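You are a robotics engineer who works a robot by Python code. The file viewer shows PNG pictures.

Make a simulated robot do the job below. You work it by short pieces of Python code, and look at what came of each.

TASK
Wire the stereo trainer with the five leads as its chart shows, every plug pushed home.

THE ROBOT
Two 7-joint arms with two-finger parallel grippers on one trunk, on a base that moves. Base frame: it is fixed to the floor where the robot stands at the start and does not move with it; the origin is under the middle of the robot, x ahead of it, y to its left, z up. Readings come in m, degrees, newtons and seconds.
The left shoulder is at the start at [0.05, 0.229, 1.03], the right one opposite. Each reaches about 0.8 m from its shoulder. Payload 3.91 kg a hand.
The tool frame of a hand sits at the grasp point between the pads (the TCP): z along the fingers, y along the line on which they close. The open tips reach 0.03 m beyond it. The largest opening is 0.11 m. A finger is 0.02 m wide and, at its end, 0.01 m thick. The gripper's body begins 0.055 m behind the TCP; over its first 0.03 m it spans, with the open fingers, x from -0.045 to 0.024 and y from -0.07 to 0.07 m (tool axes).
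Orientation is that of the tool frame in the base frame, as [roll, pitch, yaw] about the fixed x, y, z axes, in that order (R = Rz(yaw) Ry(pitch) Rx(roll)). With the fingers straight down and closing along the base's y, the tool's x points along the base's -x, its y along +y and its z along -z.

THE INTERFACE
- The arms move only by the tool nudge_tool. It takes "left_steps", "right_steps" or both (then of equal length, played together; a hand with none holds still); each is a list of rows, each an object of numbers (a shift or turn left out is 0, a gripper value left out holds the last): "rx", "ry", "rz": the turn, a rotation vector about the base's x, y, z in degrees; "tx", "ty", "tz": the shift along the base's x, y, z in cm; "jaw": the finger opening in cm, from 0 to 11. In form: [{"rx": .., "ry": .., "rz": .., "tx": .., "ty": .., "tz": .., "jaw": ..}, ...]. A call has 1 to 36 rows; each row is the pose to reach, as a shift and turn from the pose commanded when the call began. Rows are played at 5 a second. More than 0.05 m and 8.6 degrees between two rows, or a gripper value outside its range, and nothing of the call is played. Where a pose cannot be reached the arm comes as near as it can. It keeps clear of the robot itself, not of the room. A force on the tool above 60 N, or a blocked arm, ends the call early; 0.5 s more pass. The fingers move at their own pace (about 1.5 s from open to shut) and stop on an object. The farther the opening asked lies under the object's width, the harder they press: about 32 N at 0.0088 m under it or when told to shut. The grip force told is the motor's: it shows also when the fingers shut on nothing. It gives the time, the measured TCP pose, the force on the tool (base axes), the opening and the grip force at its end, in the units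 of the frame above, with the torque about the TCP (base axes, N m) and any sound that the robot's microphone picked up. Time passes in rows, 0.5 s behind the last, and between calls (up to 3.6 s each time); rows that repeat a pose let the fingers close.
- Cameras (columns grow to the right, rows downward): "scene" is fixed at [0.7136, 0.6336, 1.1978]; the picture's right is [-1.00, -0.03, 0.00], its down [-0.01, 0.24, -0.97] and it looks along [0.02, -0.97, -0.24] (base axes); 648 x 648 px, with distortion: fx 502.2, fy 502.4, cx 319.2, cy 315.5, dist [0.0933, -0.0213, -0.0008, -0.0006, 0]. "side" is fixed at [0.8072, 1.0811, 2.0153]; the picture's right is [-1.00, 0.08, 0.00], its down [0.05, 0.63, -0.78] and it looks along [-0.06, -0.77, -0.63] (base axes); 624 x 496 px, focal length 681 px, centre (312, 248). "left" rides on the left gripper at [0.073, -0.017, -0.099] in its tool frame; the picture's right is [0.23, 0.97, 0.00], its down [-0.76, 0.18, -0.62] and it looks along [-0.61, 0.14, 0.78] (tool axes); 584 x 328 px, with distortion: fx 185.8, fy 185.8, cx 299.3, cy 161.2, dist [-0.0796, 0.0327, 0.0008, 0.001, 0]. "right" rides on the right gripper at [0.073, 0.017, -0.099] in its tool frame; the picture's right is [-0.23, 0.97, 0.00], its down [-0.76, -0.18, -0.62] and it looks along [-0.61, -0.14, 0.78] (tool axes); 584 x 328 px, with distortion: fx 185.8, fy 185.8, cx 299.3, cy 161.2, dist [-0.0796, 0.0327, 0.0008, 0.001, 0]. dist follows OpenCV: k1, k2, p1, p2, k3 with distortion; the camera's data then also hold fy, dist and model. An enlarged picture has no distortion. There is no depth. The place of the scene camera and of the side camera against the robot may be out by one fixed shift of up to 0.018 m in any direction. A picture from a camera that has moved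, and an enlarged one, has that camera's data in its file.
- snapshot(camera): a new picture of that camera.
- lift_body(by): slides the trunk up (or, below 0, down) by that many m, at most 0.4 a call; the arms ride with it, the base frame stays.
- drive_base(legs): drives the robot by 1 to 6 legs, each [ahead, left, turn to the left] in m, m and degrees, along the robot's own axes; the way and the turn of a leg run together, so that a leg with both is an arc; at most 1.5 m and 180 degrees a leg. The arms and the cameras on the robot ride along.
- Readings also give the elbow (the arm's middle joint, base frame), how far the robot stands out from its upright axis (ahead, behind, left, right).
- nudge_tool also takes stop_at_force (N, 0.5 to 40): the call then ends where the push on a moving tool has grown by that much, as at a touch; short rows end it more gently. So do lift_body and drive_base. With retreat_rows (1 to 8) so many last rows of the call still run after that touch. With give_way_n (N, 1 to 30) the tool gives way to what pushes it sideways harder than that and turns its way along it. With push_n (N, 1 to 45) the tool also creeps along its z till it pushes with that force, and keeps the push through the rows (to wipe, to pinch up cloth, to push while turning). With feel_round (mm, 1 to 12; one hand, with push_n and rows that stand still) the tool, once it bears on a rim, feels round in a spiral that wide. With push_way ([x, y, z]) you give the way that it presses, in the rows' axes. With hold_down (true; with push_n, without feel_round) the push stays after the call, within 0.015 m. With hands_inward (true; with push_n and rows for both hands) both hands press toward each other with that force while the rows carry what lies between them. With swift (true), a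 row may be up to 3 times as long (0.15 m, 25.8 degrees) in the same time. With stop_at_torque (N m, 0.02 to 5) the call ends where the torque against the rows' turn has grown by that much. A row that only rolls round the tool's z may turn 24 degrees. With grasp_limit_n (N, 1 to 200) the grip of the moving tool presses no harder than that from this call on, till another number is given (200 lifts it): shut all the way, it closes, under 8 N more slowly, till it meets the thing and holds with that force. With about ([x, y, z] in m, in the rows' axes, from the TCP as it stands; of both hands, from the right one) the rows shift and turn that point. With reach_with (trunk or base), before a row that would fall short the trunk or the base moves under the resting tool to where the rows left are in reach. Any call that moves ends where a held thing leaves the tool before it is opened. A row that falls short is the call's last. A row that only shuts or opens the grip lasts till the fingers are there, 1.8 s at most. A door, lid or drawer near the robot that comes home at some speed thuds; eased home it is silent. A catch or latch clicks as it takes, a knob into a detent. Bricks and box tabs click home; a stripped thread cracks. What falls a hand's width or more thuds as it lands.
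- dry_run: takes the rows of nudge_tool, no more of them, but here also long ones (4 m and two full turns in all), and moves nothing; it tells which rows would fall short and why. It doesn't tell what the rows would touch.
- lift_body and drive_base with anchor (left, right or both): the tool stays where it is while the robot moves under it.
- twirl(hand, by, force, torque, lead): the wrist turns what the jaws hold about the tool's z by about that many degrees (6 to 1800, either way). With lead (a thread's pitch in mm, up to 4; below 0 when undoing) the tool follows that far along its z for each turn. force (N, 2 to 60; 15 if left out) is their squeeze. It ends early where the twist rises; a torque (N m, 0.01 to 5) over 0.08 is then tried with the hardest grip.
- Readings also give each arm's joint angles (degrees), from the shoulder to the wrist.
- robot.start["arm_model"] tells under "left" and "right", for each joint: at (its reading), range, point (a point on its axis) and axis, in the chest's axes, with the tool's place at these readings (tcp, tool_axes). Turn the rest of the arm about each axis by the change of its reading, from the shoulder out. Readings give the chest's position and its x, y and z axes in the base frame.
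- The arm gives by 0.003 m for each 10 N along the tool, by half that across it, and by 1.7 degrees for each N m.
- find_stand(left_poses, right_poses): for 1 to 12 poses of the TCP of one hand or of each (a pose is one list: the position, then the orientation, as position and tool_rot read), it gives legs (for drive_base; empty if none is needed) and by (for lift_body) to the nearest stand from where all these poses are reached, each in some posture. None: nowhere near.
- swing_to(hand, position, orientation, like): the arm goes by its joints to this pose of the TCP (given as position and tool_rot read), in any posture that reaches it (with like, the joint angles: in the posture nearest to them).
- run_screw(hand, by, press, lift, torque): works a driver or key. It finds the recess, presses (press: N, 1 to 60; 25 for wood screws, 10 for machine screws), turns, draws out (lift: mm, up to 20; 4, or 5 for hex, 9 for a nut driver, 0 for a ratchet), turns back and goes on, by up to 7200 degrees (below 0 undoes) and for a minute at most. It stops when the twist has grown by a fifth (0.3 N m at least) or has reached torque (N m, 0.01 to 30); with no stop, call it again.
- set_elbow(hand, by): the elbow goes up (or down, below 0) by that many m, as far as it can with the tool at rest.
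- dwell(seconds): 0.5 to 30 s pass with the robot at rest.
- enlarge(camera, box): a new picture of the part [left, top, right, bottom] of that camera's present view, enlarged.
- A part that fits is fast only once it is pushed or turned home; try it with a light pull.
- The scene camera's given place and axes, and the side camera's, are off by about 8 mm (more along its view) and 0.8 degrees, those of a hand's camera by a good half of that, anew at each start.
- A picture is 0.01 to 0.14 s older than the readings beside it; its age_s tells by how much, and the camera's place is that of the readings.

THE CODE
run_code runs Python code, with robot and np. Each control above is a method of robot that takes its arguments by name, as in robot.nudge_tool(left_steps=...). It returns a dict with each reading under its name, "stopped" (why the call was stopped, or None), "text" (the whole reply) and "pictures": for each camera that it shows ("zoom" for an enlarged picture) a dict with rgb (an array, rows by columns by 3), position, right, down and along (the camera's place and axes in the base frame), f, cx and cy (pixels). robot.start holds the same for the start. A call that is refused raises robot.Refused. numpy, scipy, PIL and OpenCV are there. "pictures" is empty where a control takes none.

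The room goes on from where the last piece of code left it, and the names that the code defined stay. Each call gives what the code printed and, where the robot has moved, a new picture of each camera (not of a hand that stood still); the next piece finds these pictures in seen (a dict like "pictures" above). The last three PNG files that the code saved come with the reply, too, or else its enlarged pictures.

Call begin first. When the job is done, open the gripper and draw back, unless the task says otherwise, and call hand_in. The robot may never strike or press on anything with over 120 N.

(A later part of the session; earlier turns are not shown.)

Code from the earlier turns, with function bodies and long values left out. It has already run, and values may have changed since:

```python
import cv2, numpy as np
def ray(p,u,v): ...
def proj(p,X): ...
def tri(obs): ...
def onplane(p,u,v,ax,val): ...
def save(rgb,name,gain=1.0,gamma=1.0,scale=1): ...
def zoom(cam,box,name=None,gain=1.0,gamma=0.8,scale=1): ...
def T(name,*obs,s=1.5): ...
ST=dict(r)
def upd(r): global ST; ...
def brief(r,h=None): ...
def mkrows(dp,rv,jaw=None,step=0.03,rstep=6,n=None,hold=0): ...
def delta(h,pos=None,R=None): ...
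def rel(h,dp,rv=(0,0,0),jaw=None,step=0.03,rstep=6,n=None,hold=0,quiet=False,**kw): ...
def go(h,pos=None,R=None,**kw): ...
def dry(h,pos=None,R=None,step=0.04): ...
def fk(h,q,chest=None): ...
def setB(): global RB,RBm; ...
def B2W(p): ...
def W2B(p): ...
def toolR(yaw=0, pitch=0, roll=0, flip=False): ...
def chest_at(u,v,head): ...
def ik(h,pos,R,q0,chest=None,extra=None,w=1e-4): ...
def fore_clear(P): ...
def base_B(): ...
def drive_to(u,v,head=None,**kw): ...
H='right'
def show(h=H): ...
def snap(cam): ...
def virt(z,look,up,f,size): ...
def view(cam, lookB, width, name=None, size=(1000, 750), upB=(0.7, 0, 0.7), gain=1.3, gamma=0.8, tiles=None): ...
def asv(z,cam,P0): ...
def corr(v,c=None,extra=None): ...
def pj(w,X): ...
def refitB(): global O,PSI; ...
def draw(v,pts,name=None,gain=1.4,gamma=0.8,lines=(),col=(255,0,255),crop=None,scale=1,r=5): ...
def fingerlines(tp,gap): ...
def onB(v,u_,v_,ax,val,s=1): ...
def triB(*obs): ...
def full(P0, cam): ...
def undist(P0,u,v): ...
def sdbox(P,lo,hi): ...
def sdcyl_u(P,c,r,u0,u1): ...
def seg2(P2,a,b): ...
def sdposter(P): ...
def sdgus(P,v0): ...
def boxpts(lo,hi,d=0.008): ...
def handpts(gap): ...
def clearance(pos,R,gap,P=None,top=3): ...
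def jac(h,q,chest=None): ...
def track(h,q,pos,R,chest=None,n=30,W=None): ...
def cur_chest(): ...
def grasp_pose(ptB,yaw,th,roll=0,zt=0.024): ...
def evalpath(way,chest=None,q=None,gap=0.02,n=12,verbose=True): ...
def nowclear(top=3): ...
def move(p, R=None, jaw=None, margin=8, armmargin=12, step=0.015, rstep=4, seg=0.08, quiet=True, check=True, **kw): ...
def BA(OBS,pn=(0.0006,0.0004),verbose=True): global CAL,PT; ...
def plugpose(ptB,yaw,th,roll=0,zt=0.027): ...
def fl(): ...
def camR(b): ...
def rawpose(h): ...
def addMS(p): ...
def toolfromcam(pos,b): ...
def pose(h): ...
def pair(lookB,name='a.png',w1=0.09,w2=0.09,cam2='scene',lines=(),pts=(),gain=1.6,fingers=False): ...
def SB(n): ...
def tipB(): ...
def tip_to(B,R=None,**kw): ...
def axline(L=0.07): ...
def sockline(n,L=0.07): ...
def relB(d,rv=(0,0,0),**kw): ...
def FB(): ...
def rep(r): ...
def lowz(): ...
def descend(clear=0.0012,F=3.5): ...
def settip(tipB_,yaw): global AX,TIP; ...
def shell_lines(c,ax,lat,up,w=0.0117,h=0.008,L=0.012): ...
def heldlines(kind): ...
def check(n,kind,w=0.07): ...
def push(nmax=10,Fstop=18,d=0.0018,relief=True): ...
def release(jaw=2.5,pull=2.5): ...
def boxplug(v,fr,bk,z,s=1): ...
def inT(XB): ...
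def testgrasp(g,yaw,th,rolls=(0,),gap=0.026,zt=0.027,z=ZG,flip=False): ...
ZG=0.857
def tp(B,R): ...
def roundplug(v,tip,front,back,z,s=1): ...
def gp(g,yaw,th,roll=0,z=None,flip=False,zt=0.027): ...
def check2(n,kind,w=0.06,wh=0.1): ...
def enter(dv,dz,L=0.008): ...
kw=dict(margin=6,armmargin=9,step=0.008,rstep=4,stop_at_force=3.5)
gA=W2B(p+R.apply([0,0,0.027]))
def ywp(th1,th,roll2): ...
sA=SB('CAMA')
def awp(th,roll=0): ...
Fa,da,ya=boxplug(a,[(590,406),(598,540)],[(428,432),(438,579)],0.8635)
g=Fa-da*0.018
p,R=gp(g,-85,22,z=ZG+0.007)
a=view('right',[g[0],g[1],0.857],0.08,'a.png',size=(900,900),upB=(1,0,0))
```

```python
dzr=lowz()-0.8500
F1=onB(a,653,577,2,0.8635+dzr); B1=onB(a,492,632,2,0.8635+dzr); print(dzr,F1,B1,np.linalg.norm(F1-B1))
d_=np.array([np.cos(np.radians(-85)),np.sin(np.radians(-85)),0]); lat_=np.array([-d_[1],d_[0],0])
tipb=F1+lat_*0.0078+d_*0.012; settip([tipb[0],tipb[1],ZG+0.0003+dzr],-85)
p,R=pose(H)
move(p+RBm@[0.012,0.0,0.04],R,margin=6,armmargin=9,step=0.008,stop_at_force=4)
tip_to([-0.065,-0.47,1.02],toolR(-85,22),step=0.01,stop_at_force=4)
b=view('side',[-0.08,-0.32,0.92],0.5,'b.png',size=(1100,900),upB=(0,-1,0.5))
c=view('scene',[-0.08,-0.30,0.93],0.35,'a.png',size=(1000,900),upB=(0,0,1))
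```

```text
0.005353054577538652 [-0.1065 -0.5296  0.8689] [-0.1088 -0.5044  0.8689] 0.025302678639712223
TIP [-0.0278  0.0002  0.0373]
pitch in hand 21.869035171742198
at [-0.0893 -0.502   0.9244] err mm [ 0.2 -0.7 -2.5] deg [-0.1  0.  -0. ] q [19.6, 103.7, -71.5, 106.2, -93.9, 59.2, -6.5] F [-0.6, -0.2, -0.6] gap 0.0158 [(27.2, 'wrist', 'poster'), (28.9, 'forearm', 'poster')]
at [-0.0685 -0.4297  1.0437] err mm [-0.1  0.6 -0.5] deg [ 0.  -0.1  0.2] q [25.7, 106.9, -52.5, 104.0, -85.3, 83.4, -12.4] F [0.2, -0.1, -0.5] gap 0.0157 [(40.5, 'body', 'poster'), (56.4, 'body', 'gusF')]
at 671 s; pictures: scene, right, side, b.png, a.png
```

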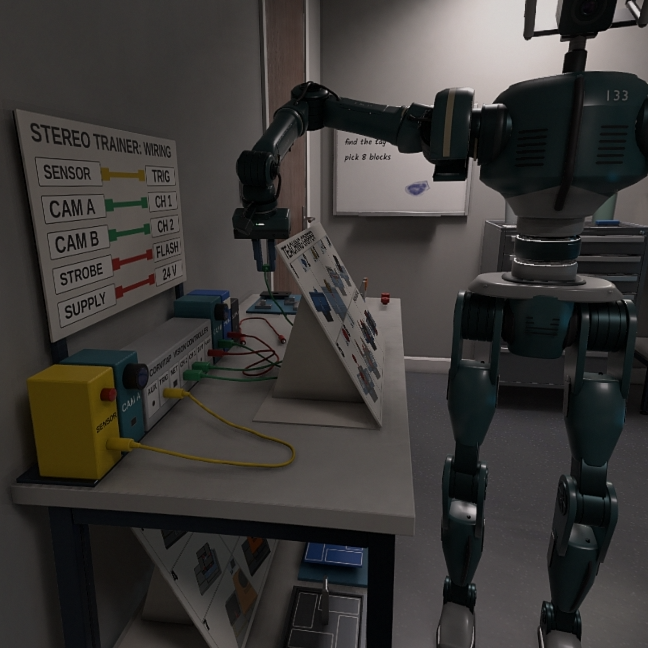

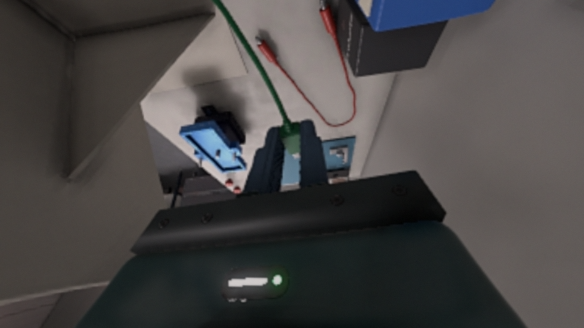

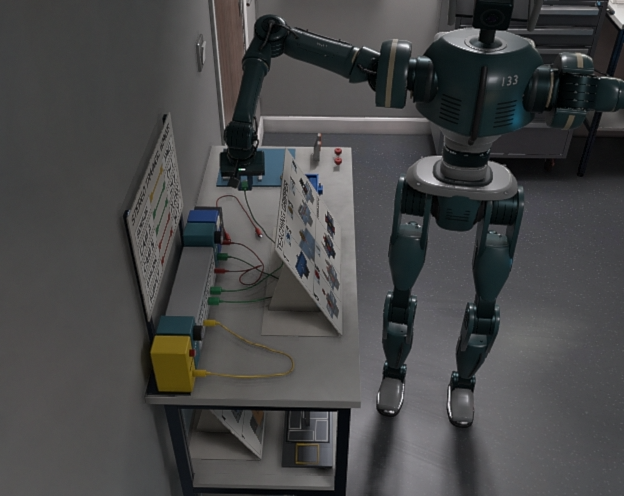

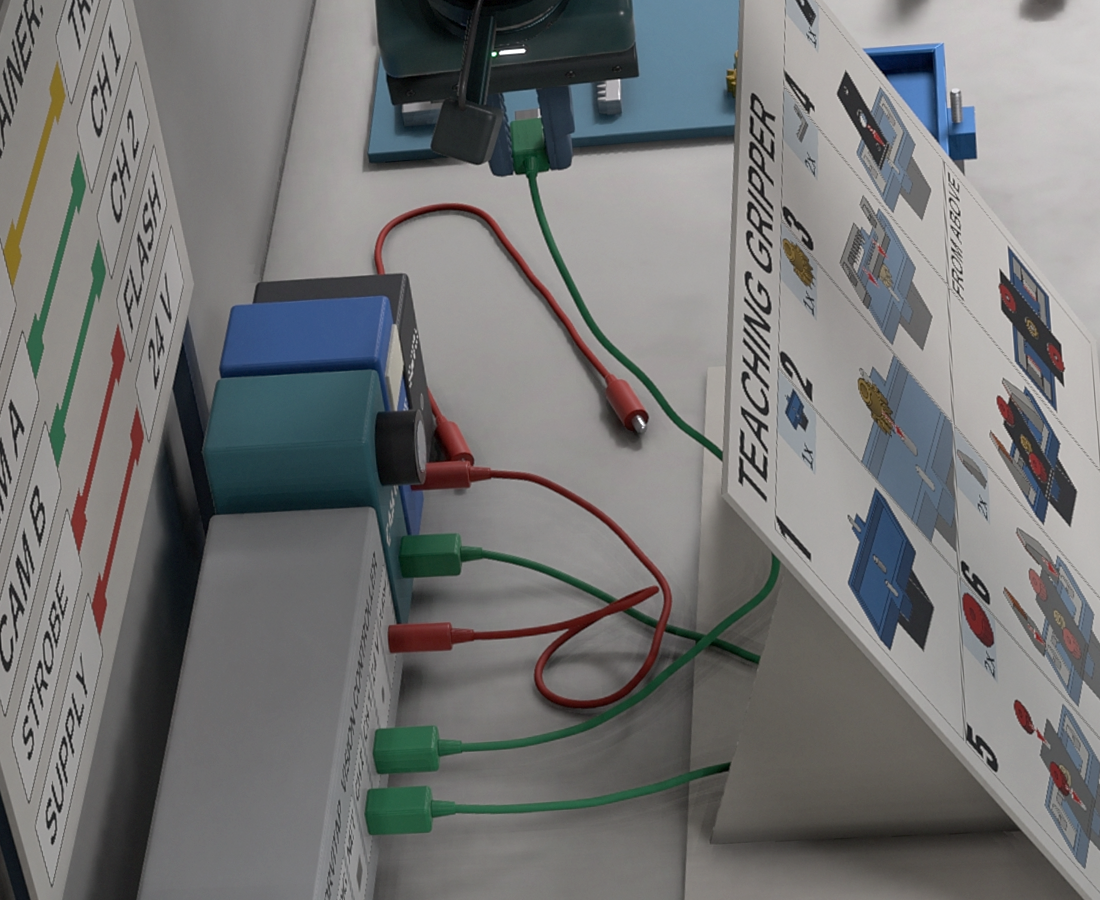

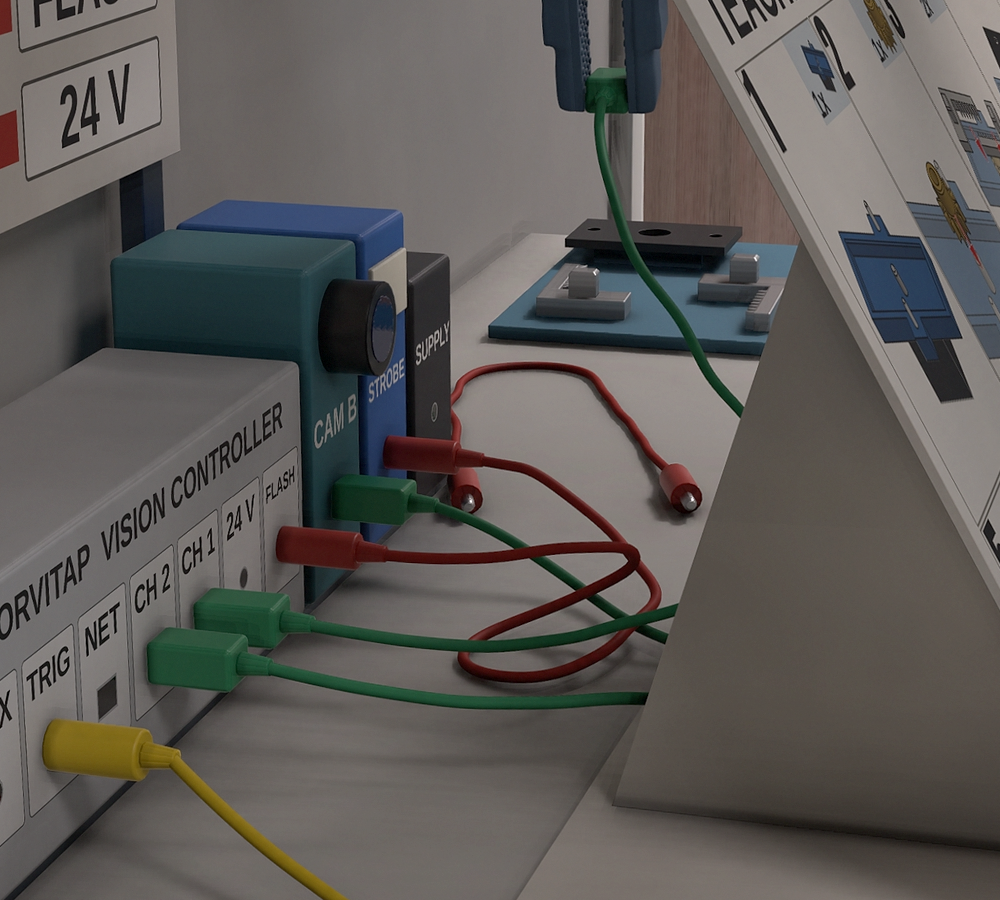

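```python
tip_to([-0.04,-0.465,1.08],toolR(-70,12),step=0.01,stop_at_force=4)
drive_to(-0.664,-0.32)
show(); print(nowclear(3),tipB(),FB())
tip_to([0.0,-0.21,1.10],toolR(-20,12),step=0.01,stop_at_force=4)
b=view('side',[-0.08,-0.2,0.98],0.5,'b.png',size=(1100,900),upB=(0,-1,0.5))
c=view('scene',[-0.08,-0.20,0.98],0.35,'a.png',size=(1000,900),upB=(0,0,1))
```

```text
at [-0.054  -0.434   1.1114] err mm [-2.1 -1.9  0.6] deg [-0.2  0.3 -0.6] q [35.1, 118.4, -55.1, 107.0, -78.4, 78.9, -33.9] F [1.0, 0.7, 0.4] gap 0.0157 [(66.1, 'body', 'poster'), (89.6, 'body', 'chart')]
base [-0.662 -0.321 80.337] stopped None
tcpB [-0.0477 -0.1958  1.1124] elbB [-0.159 -0.423  1.401] wristB [-0.061 -0.158  1.298] poster clear 0.198 chestB [-0.659 -0.322  1.286]
[(72.0, 'body', 'poster'), (72.5, 'body', 'chart'), (93.7, 'wrist', 'chart')] [-0.0363 -0.229   1.0817] [-0.2 -0.3 -0.8]
at [-0.0332 -0.1978  1.1306] err mm [-0.3  0.2 -0.1] deg [ 0.  -0.3  0.1] q [41.2, 123.6, -58.9, 111.3, -83.2, 71.3, -83.8] F [0.1, 0.2, 0.0] gap 0.0157 [(72.2, 'body', 'chart'), (88.7, 'camera', 'poster')]
at 680 s; pictures: scene, right, left, side, b.png, a.png
```

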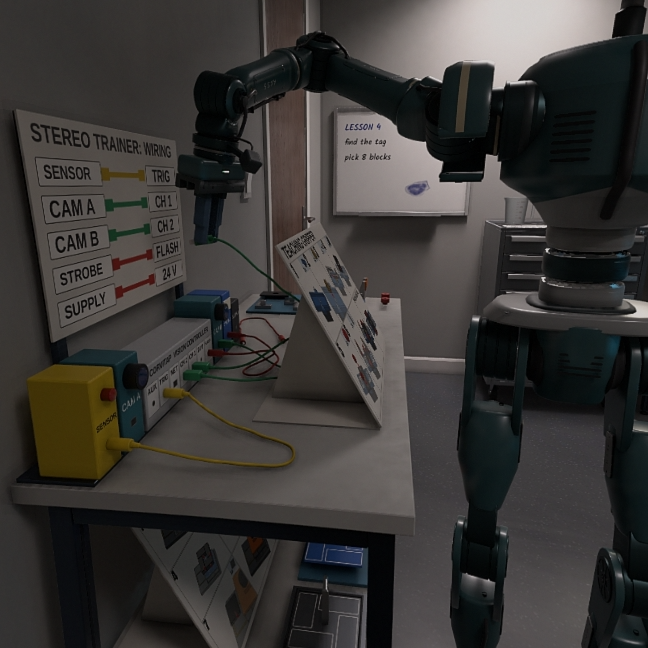

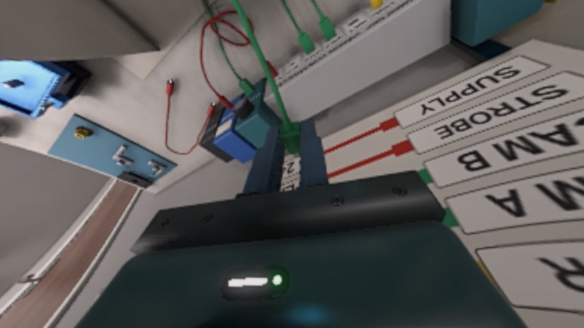

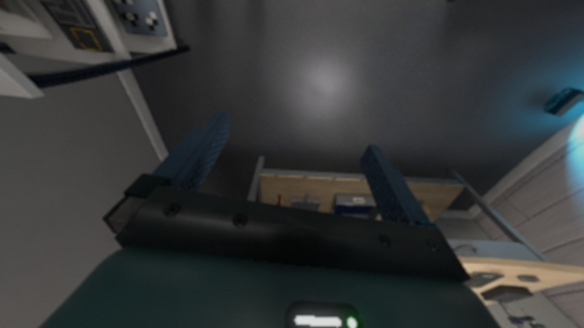

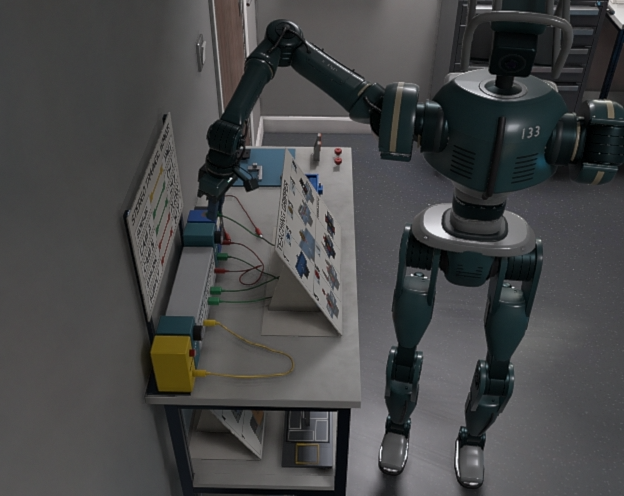

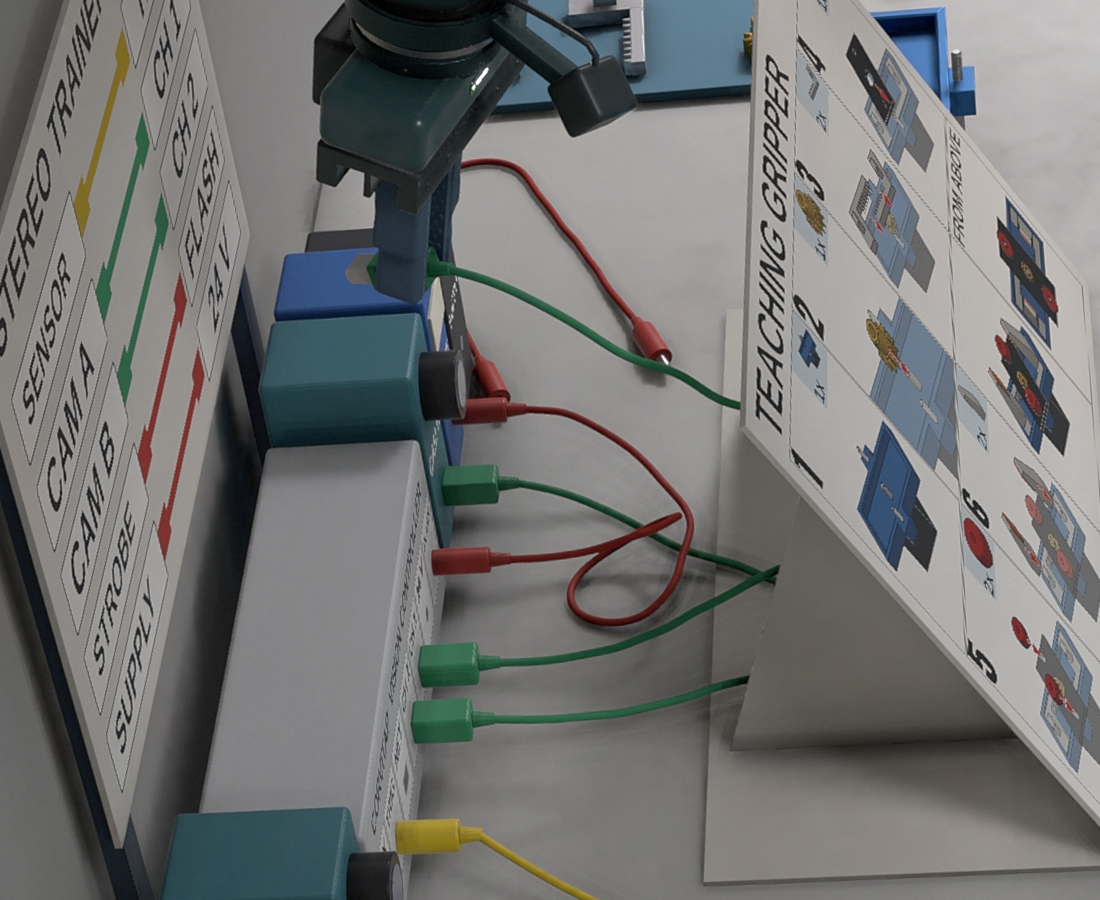

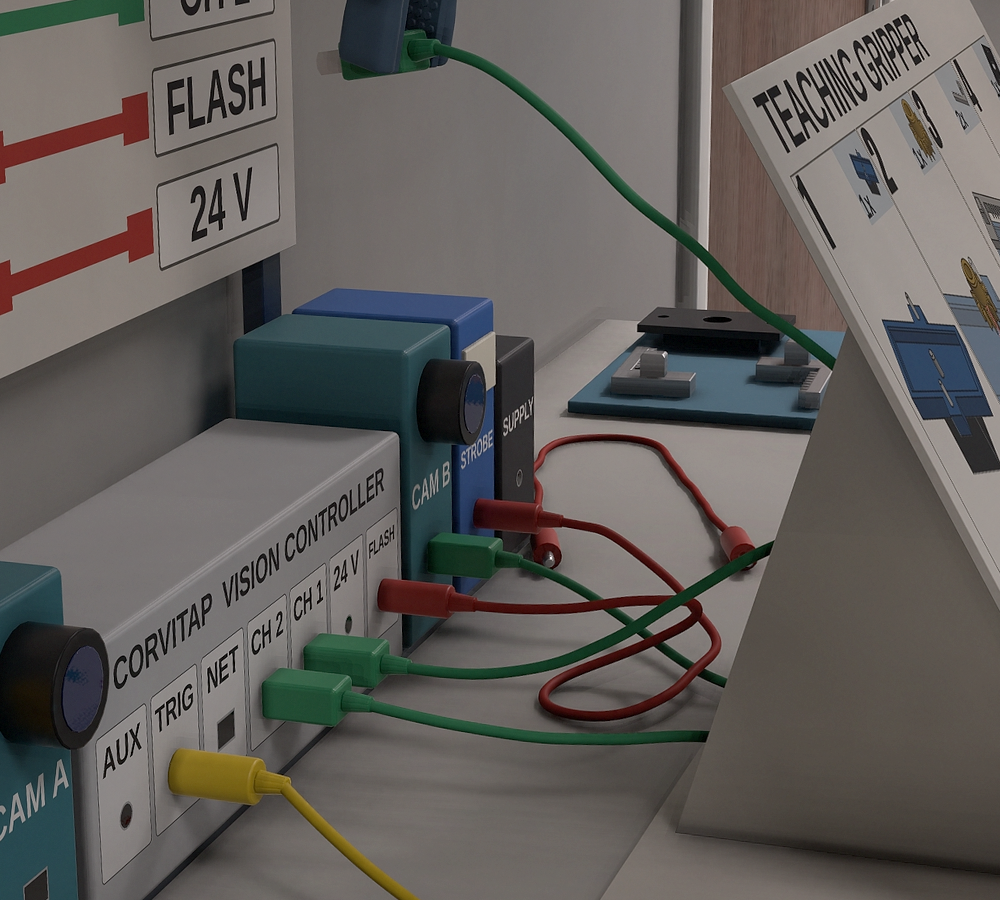

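```python
tip_to([0.0,-0.22,1.065],toolR(-10,12),step=0.01,stop_at_force=4)
drive_to(-0.664,-0.11,stop_at_force=6)
show(); print(nowclear(3),tipB(),FB())
b=view('side',[-0.08,-0.1,0.98],0.5,'b.png',size=(1100,900),upB=(0,-1,0.5))
c=view('scene',[-0.08,-0.10,0.98],0.35,'a.png',size=(1000,900),upB=(0,0,1))
```

```text
at [-0.0354 -0.2142  1.0962] err mm [-1.  -0.3  0.5] deg [-0.1 -0.1  0. ] q [42.7, 125.0, -67.6, 114.1, -86.4, 62.5, -93.0] F [0.3, 0.4, -0.4] gap 0.0157 [(53.9, 'camera', 'poster'), (79.5, 'body', 'chart')]
base [-0.663 -0.113 80.637] stopped None
tcpB [-0.0369 -0.0033  1.0965] elbB [-0.182 -0.246  1.41 ] wristB [-0.076  0.005  1.283] poster clear 0.181 chestB [-0.661 -0.112  1.286]
[(81.2, 'body', 'chart'), (88.1, 'fingers', 'camA'), (94.5, 'body', 'poster')] [-0.0024 -0.0092  1.0658] [-0.8  0.9  0.5]
at 688 s; pictures: scene, right, left, side, b.png, a.png
```

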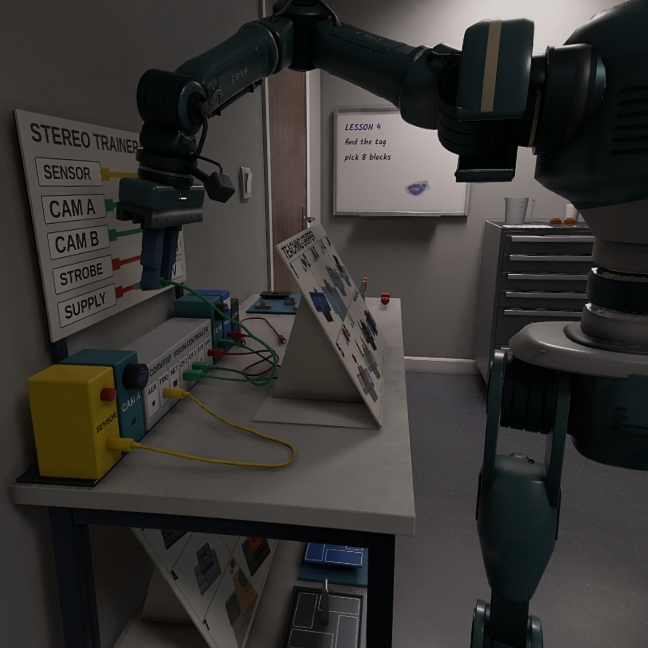

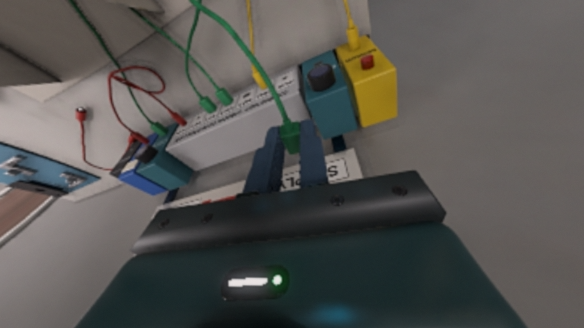

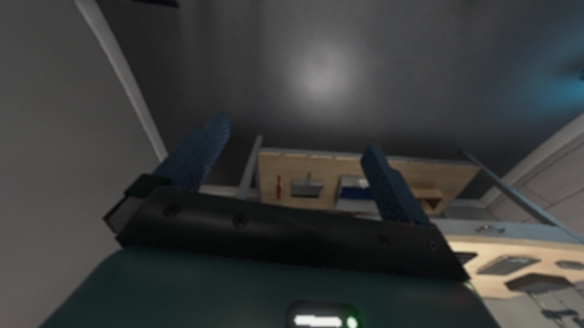

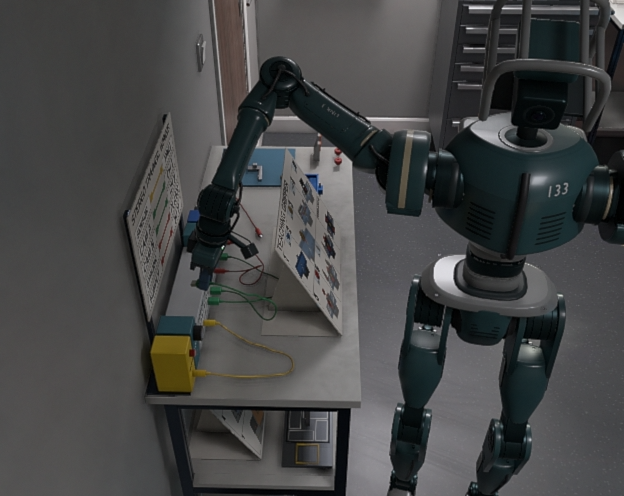

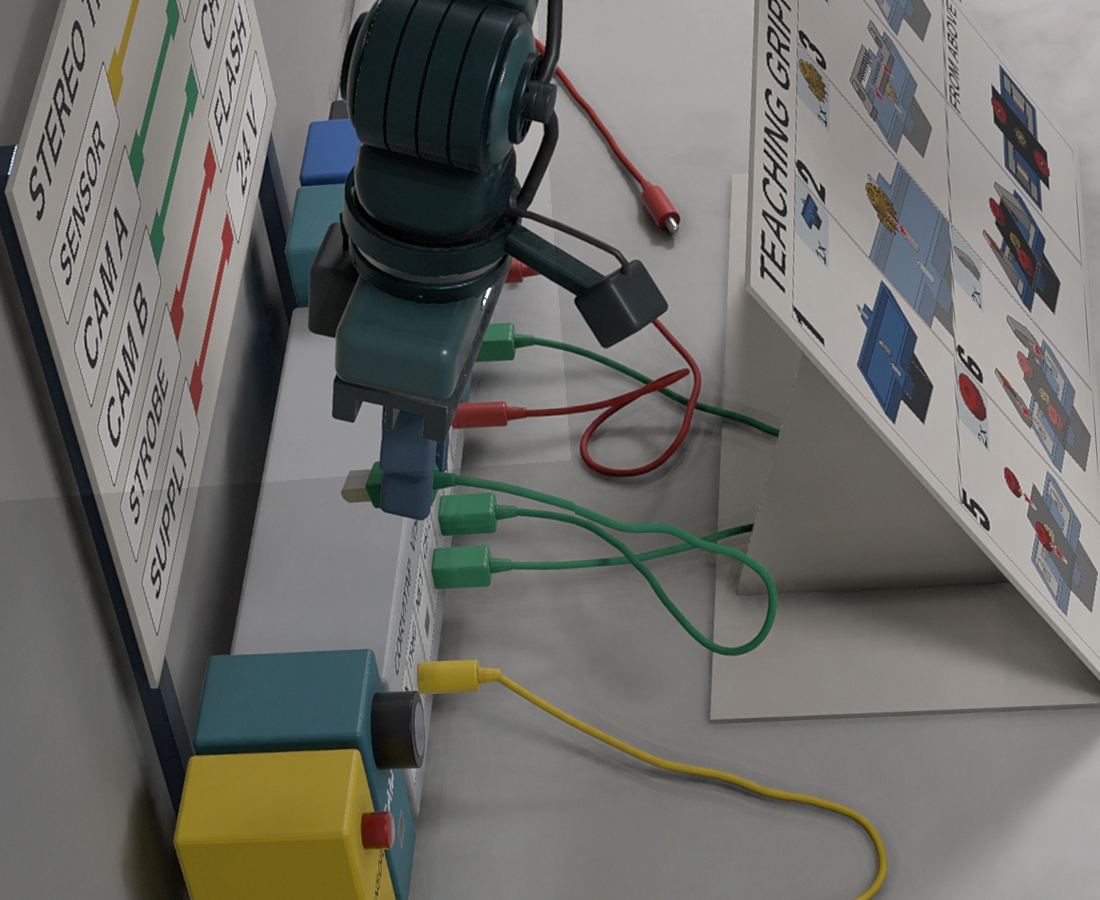

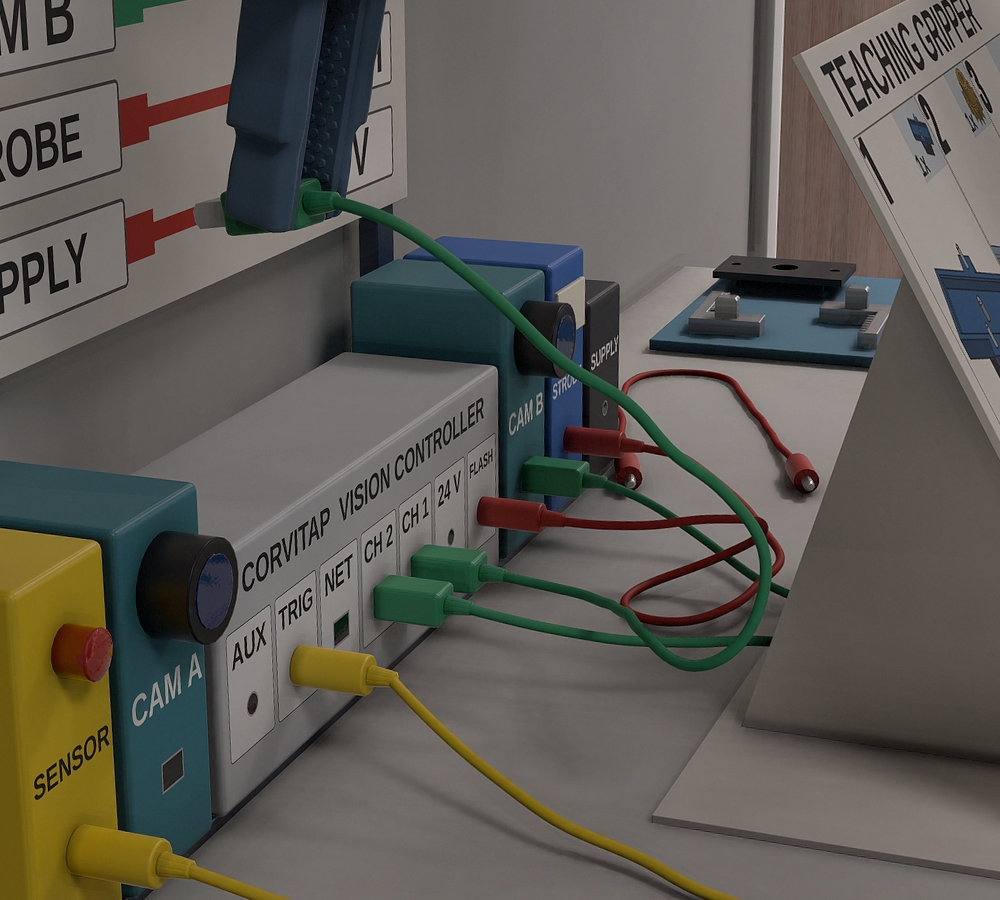

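```python
s=SB('CAMA'); TH=22; Rin=toolR(0,22)
tip_to([-0.03,s[1],1.02],Rin,step=0.01,stop_at_force=4)
tip_to([-0.03,s[1],0.925],Rin,**kw)
tip_to(s+[-0.02,0,0.003],Rin,**kw)
tip_to(s+[-0.006,0,0],Rin,**kw)
print(nowclear(4))
a,b,c=check('CAMA','g')
d=view('scene',[-0.06,0.0,0.95],0.3,'c.png',size=(1000,900),upB=(0,0,1))
```

```text
at [-0.0682  0.0277  1.0459] err mm [ 1.6 -0.2  1.7] deg [ 0.2  0.  -0.1] q [37.3, 118.3, -69.2, 124.2, -111.9, 57.5, -75.3] F [0.3, 0.3, 0.2] gap 0.0157 [(55.7, 'body', 'poster'), (58.4, 'fingers', 'camA')]
at [-0.0702  0.0274  0.9508] err mm [-0.4 -0.4  1.6] deg [-0.4 -0.2 -0.1] q [32.1, 105.7, -77.7, 117.7, -127.6, 52.0, -62.6] F [0.5, 0.0, 0.1] gap 0.0157 [(34.5, 'fingers', 'camA'), (34.9, 'forearm', 'poster')]
at [-0.0594  0.0287  0.9171] err mm [0.5 0.9 0.3] deg [ 0.2 -0.   0. ] q [30.5, 101.2, -80.0, 111.8, -130.7, 48.1, -61.1] F [0.7, 0.2, 0.5] gap 0.0157 [(24.0, 'forearm', 'poster'), (24.1, 'body', 'camA')]
at [-0.0471  0.0279  0.9143] err mm [-1.1  0.1  0.6] deg [ 0.2  0.1 -0.1] q [30.1, 100.6, -79.9, 109.1, -129.4, 46.5, -63.3] F [-0.1, 0.7, -0.1] gap 0.0157 [(12.9, 'body', 'camA'), (25.6, 'fingers', 'camA')]
[(12.9, 'body', 'camA'), (25.6, 'fingers', 'camA'), (25.9, 'body', 'sensor'), (28.2, 'forearm', 'poster')]
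tip-socket mm [-7.2  0.1  0.5]
at 699 s; pictures: scene, right, side, a.png, b.png, c.png
```

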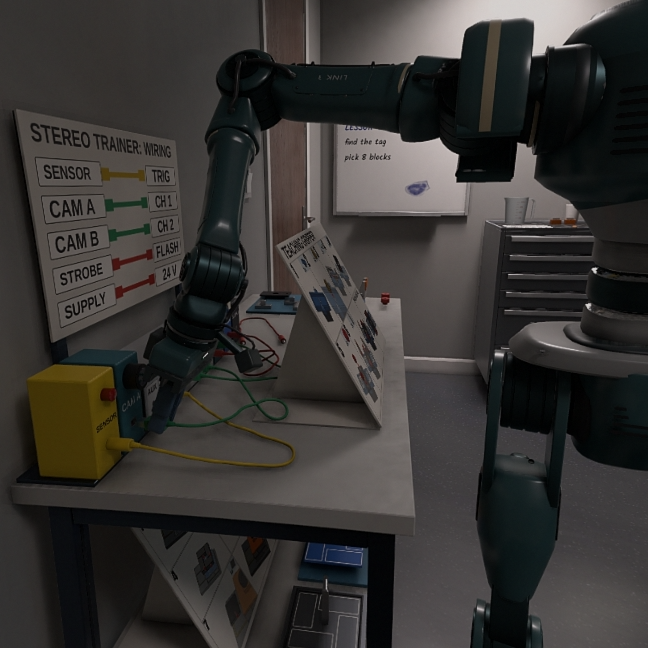

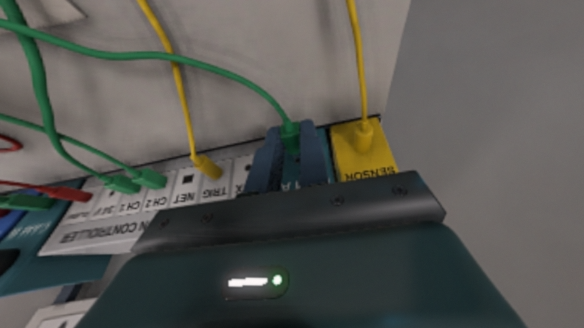

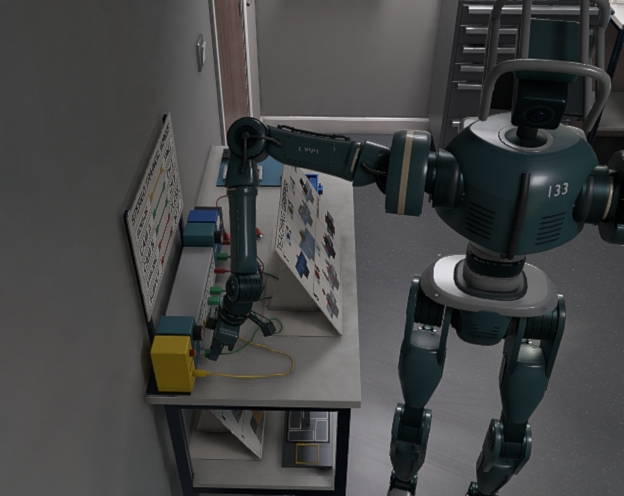

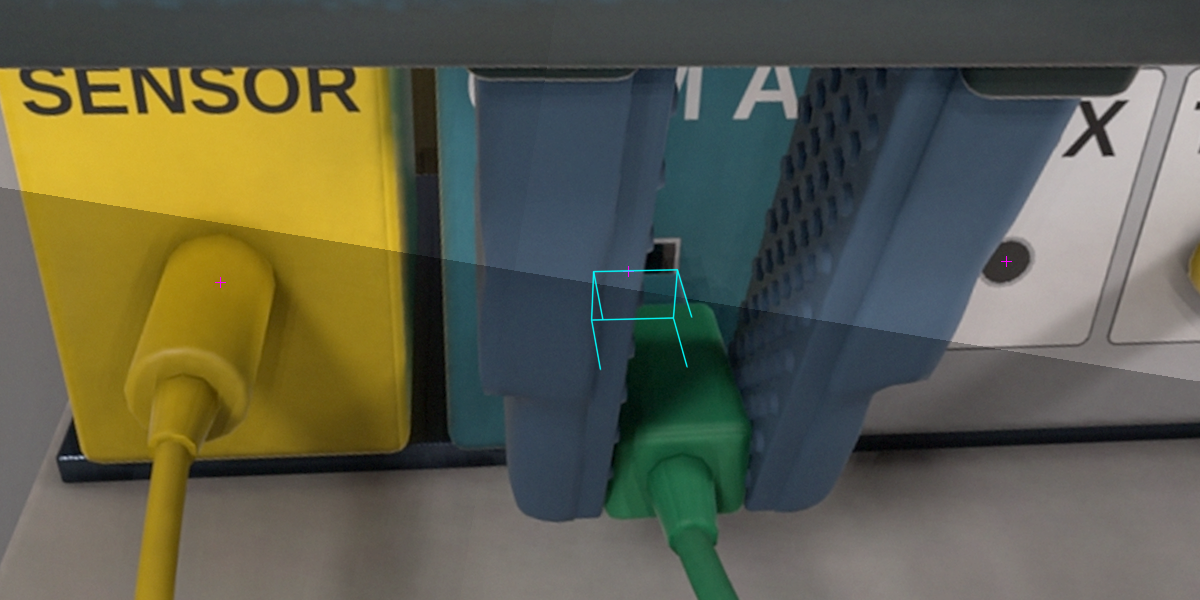

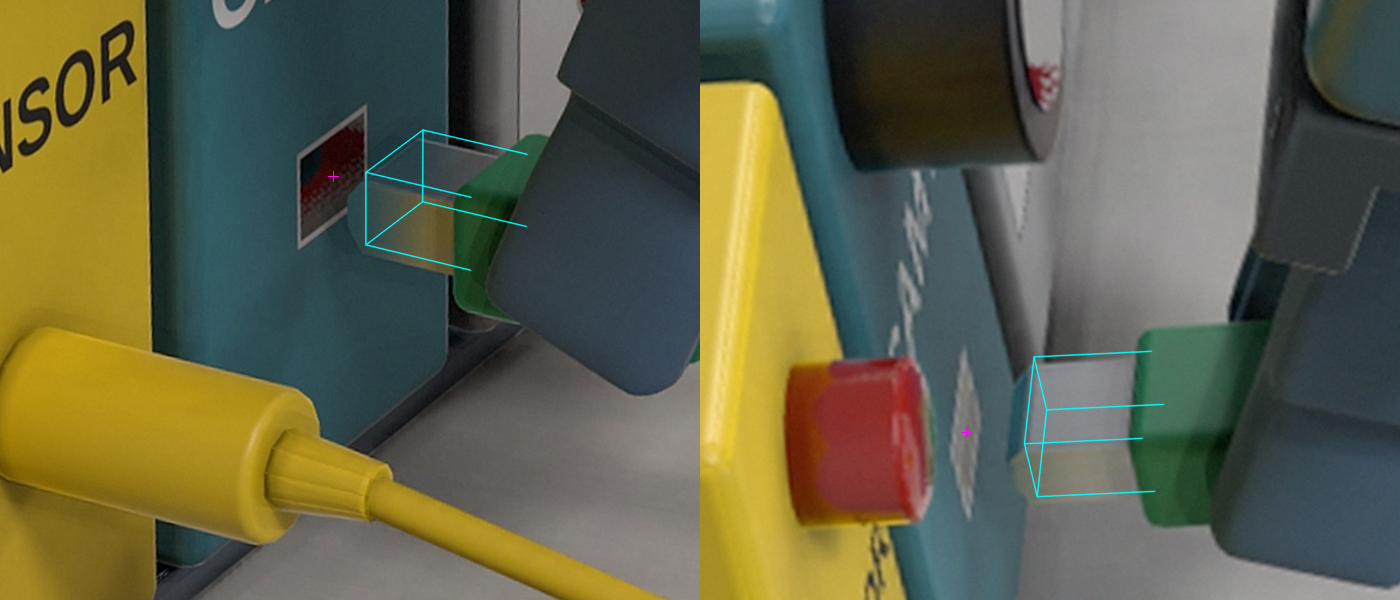

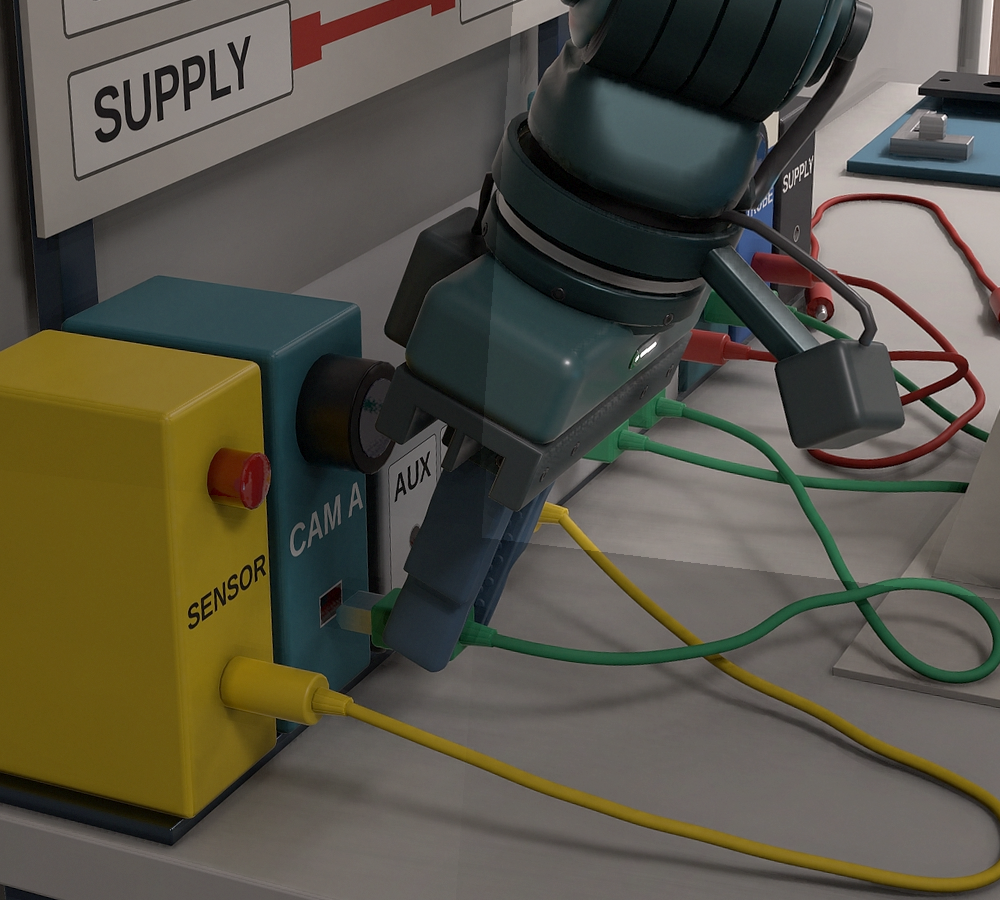

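```python
enter(0.0,0.0005,L=0.010)
a,b,c=check('CAMA','g')
```

```text
tip [-0.0074  0.0276  0.8902] F [-0.6 -0.9 -0.8] gap 0.0157 []
tip [0.0009 0.0285 0.8902] F [-1.8  0.4  2.2] gap 0.0157 []
tip-socket mm [1.1 0.7 0.6]
at 702 s; pictures: scene, right, side, a.png, b.png
```

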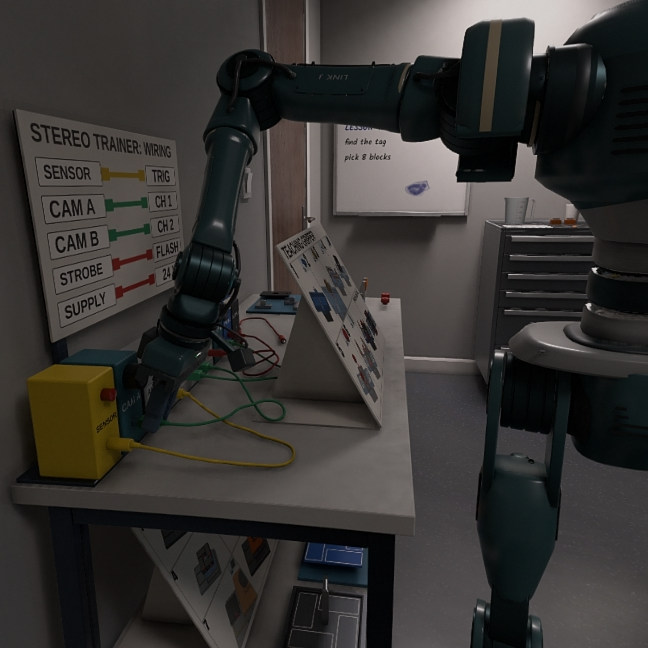

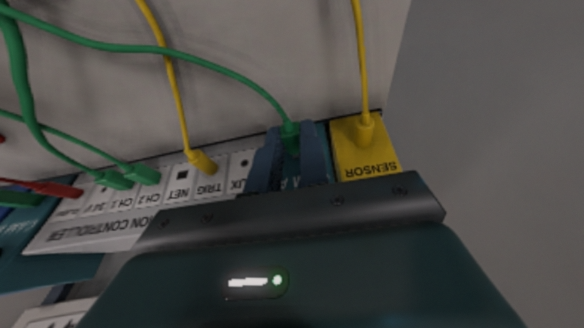

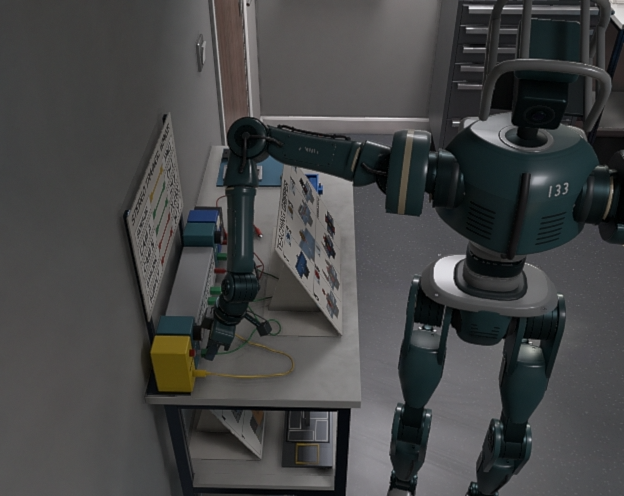

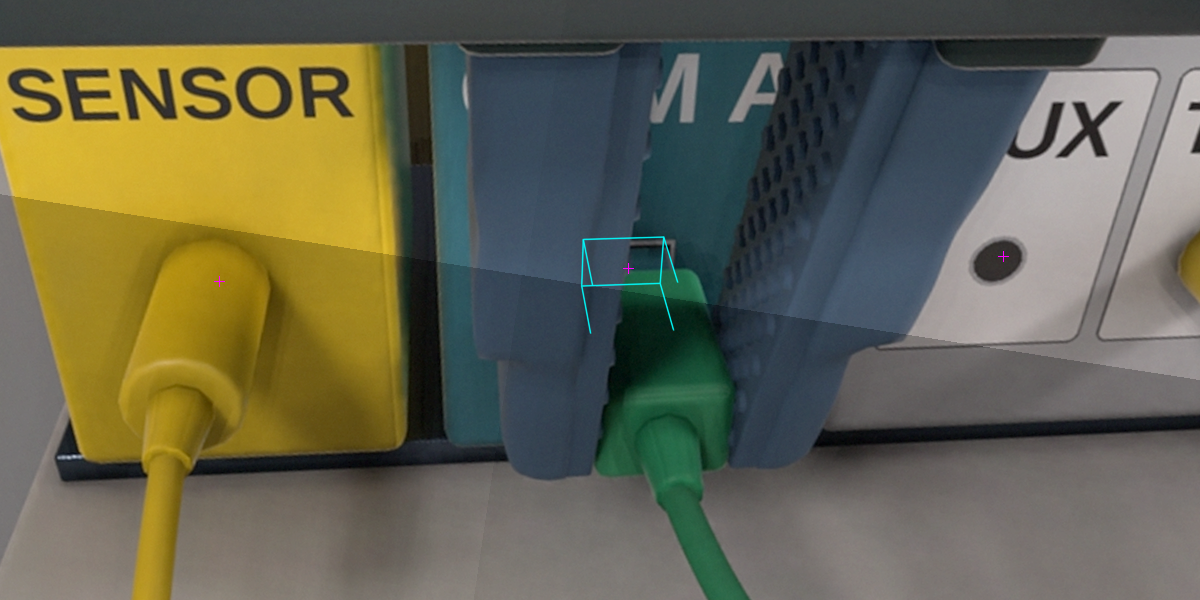

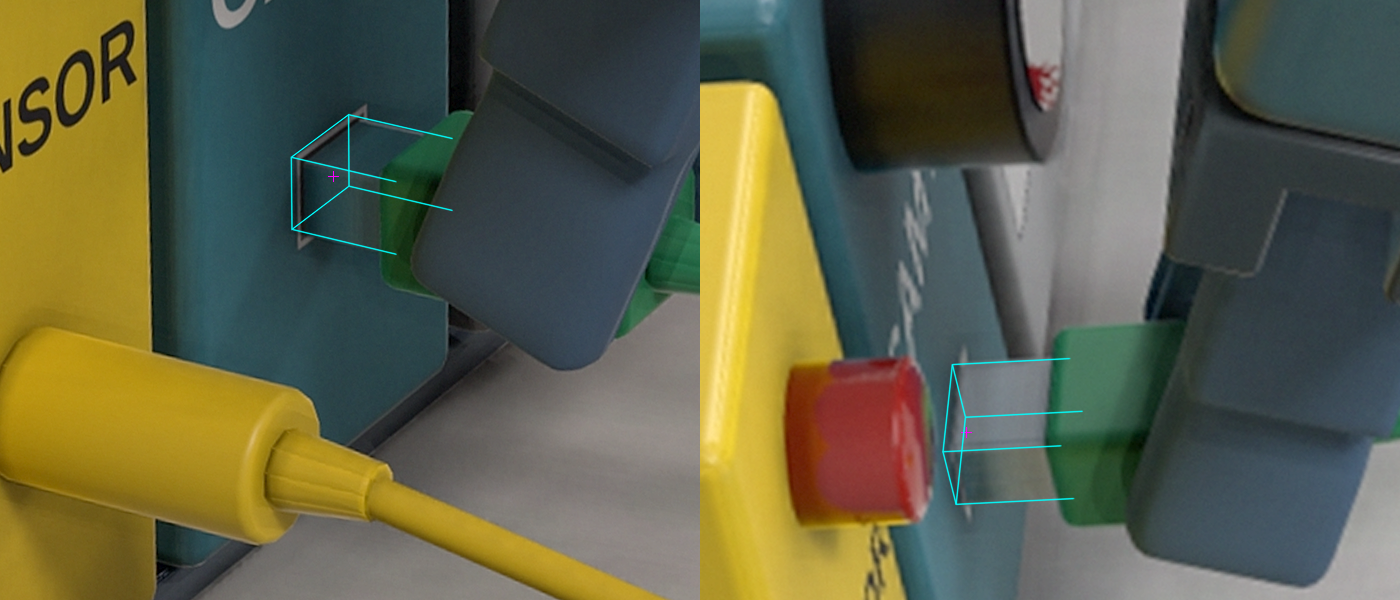

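```python
sn=push(14,d=0.002); print(sn, nowclear(3))
a,b,c=check('CAMA','g')
```

```text
tip [0.0049 0.0283 0.8905] F [-3.8  0.3  3.2] gap 0.0157 []
tip [0.0046 0.0283 0.8907] F [-4.6 -0.4 -0.2] gap 0.0157 []
tip [0.0056 0.0274 0.8902] F [-7.2  1.7 -0.2] gap 0.0157 []
tip [0.0063 0.0281 0.8906] F [-10.5  -1.1   3.7] gap 0.0157 []
tip [0.0077 0.0279 0.89  ] F [-12.7  -1.7   4.1] gap 0.0157 []
tip [0.0109 0.0287 0.89  ] F [-8.9  0.3  2.6] gap 0.0157 ['heard: snap']
tip [0.011  0.0286 0.89  ] F [-11.6  -0.4   3.7] gap 0.0157 []
tip [0.0105 0.0292 0.8904] F [-15.7  -0.8   3.9] gap 0.0157 []
tip [0.01   0.0279 0.8901] F [-19.2  -1.    6.2] gap 0.0157 []
True [(5.8, 'body', 'camA'), (7.1, 'body', 'sensor'), (8.7, 'fingers', 'camA')]
tip-socket mm [10.2  0.   0.5]
at 711 s; pictures: scene, right, side, a.png, b.png
```

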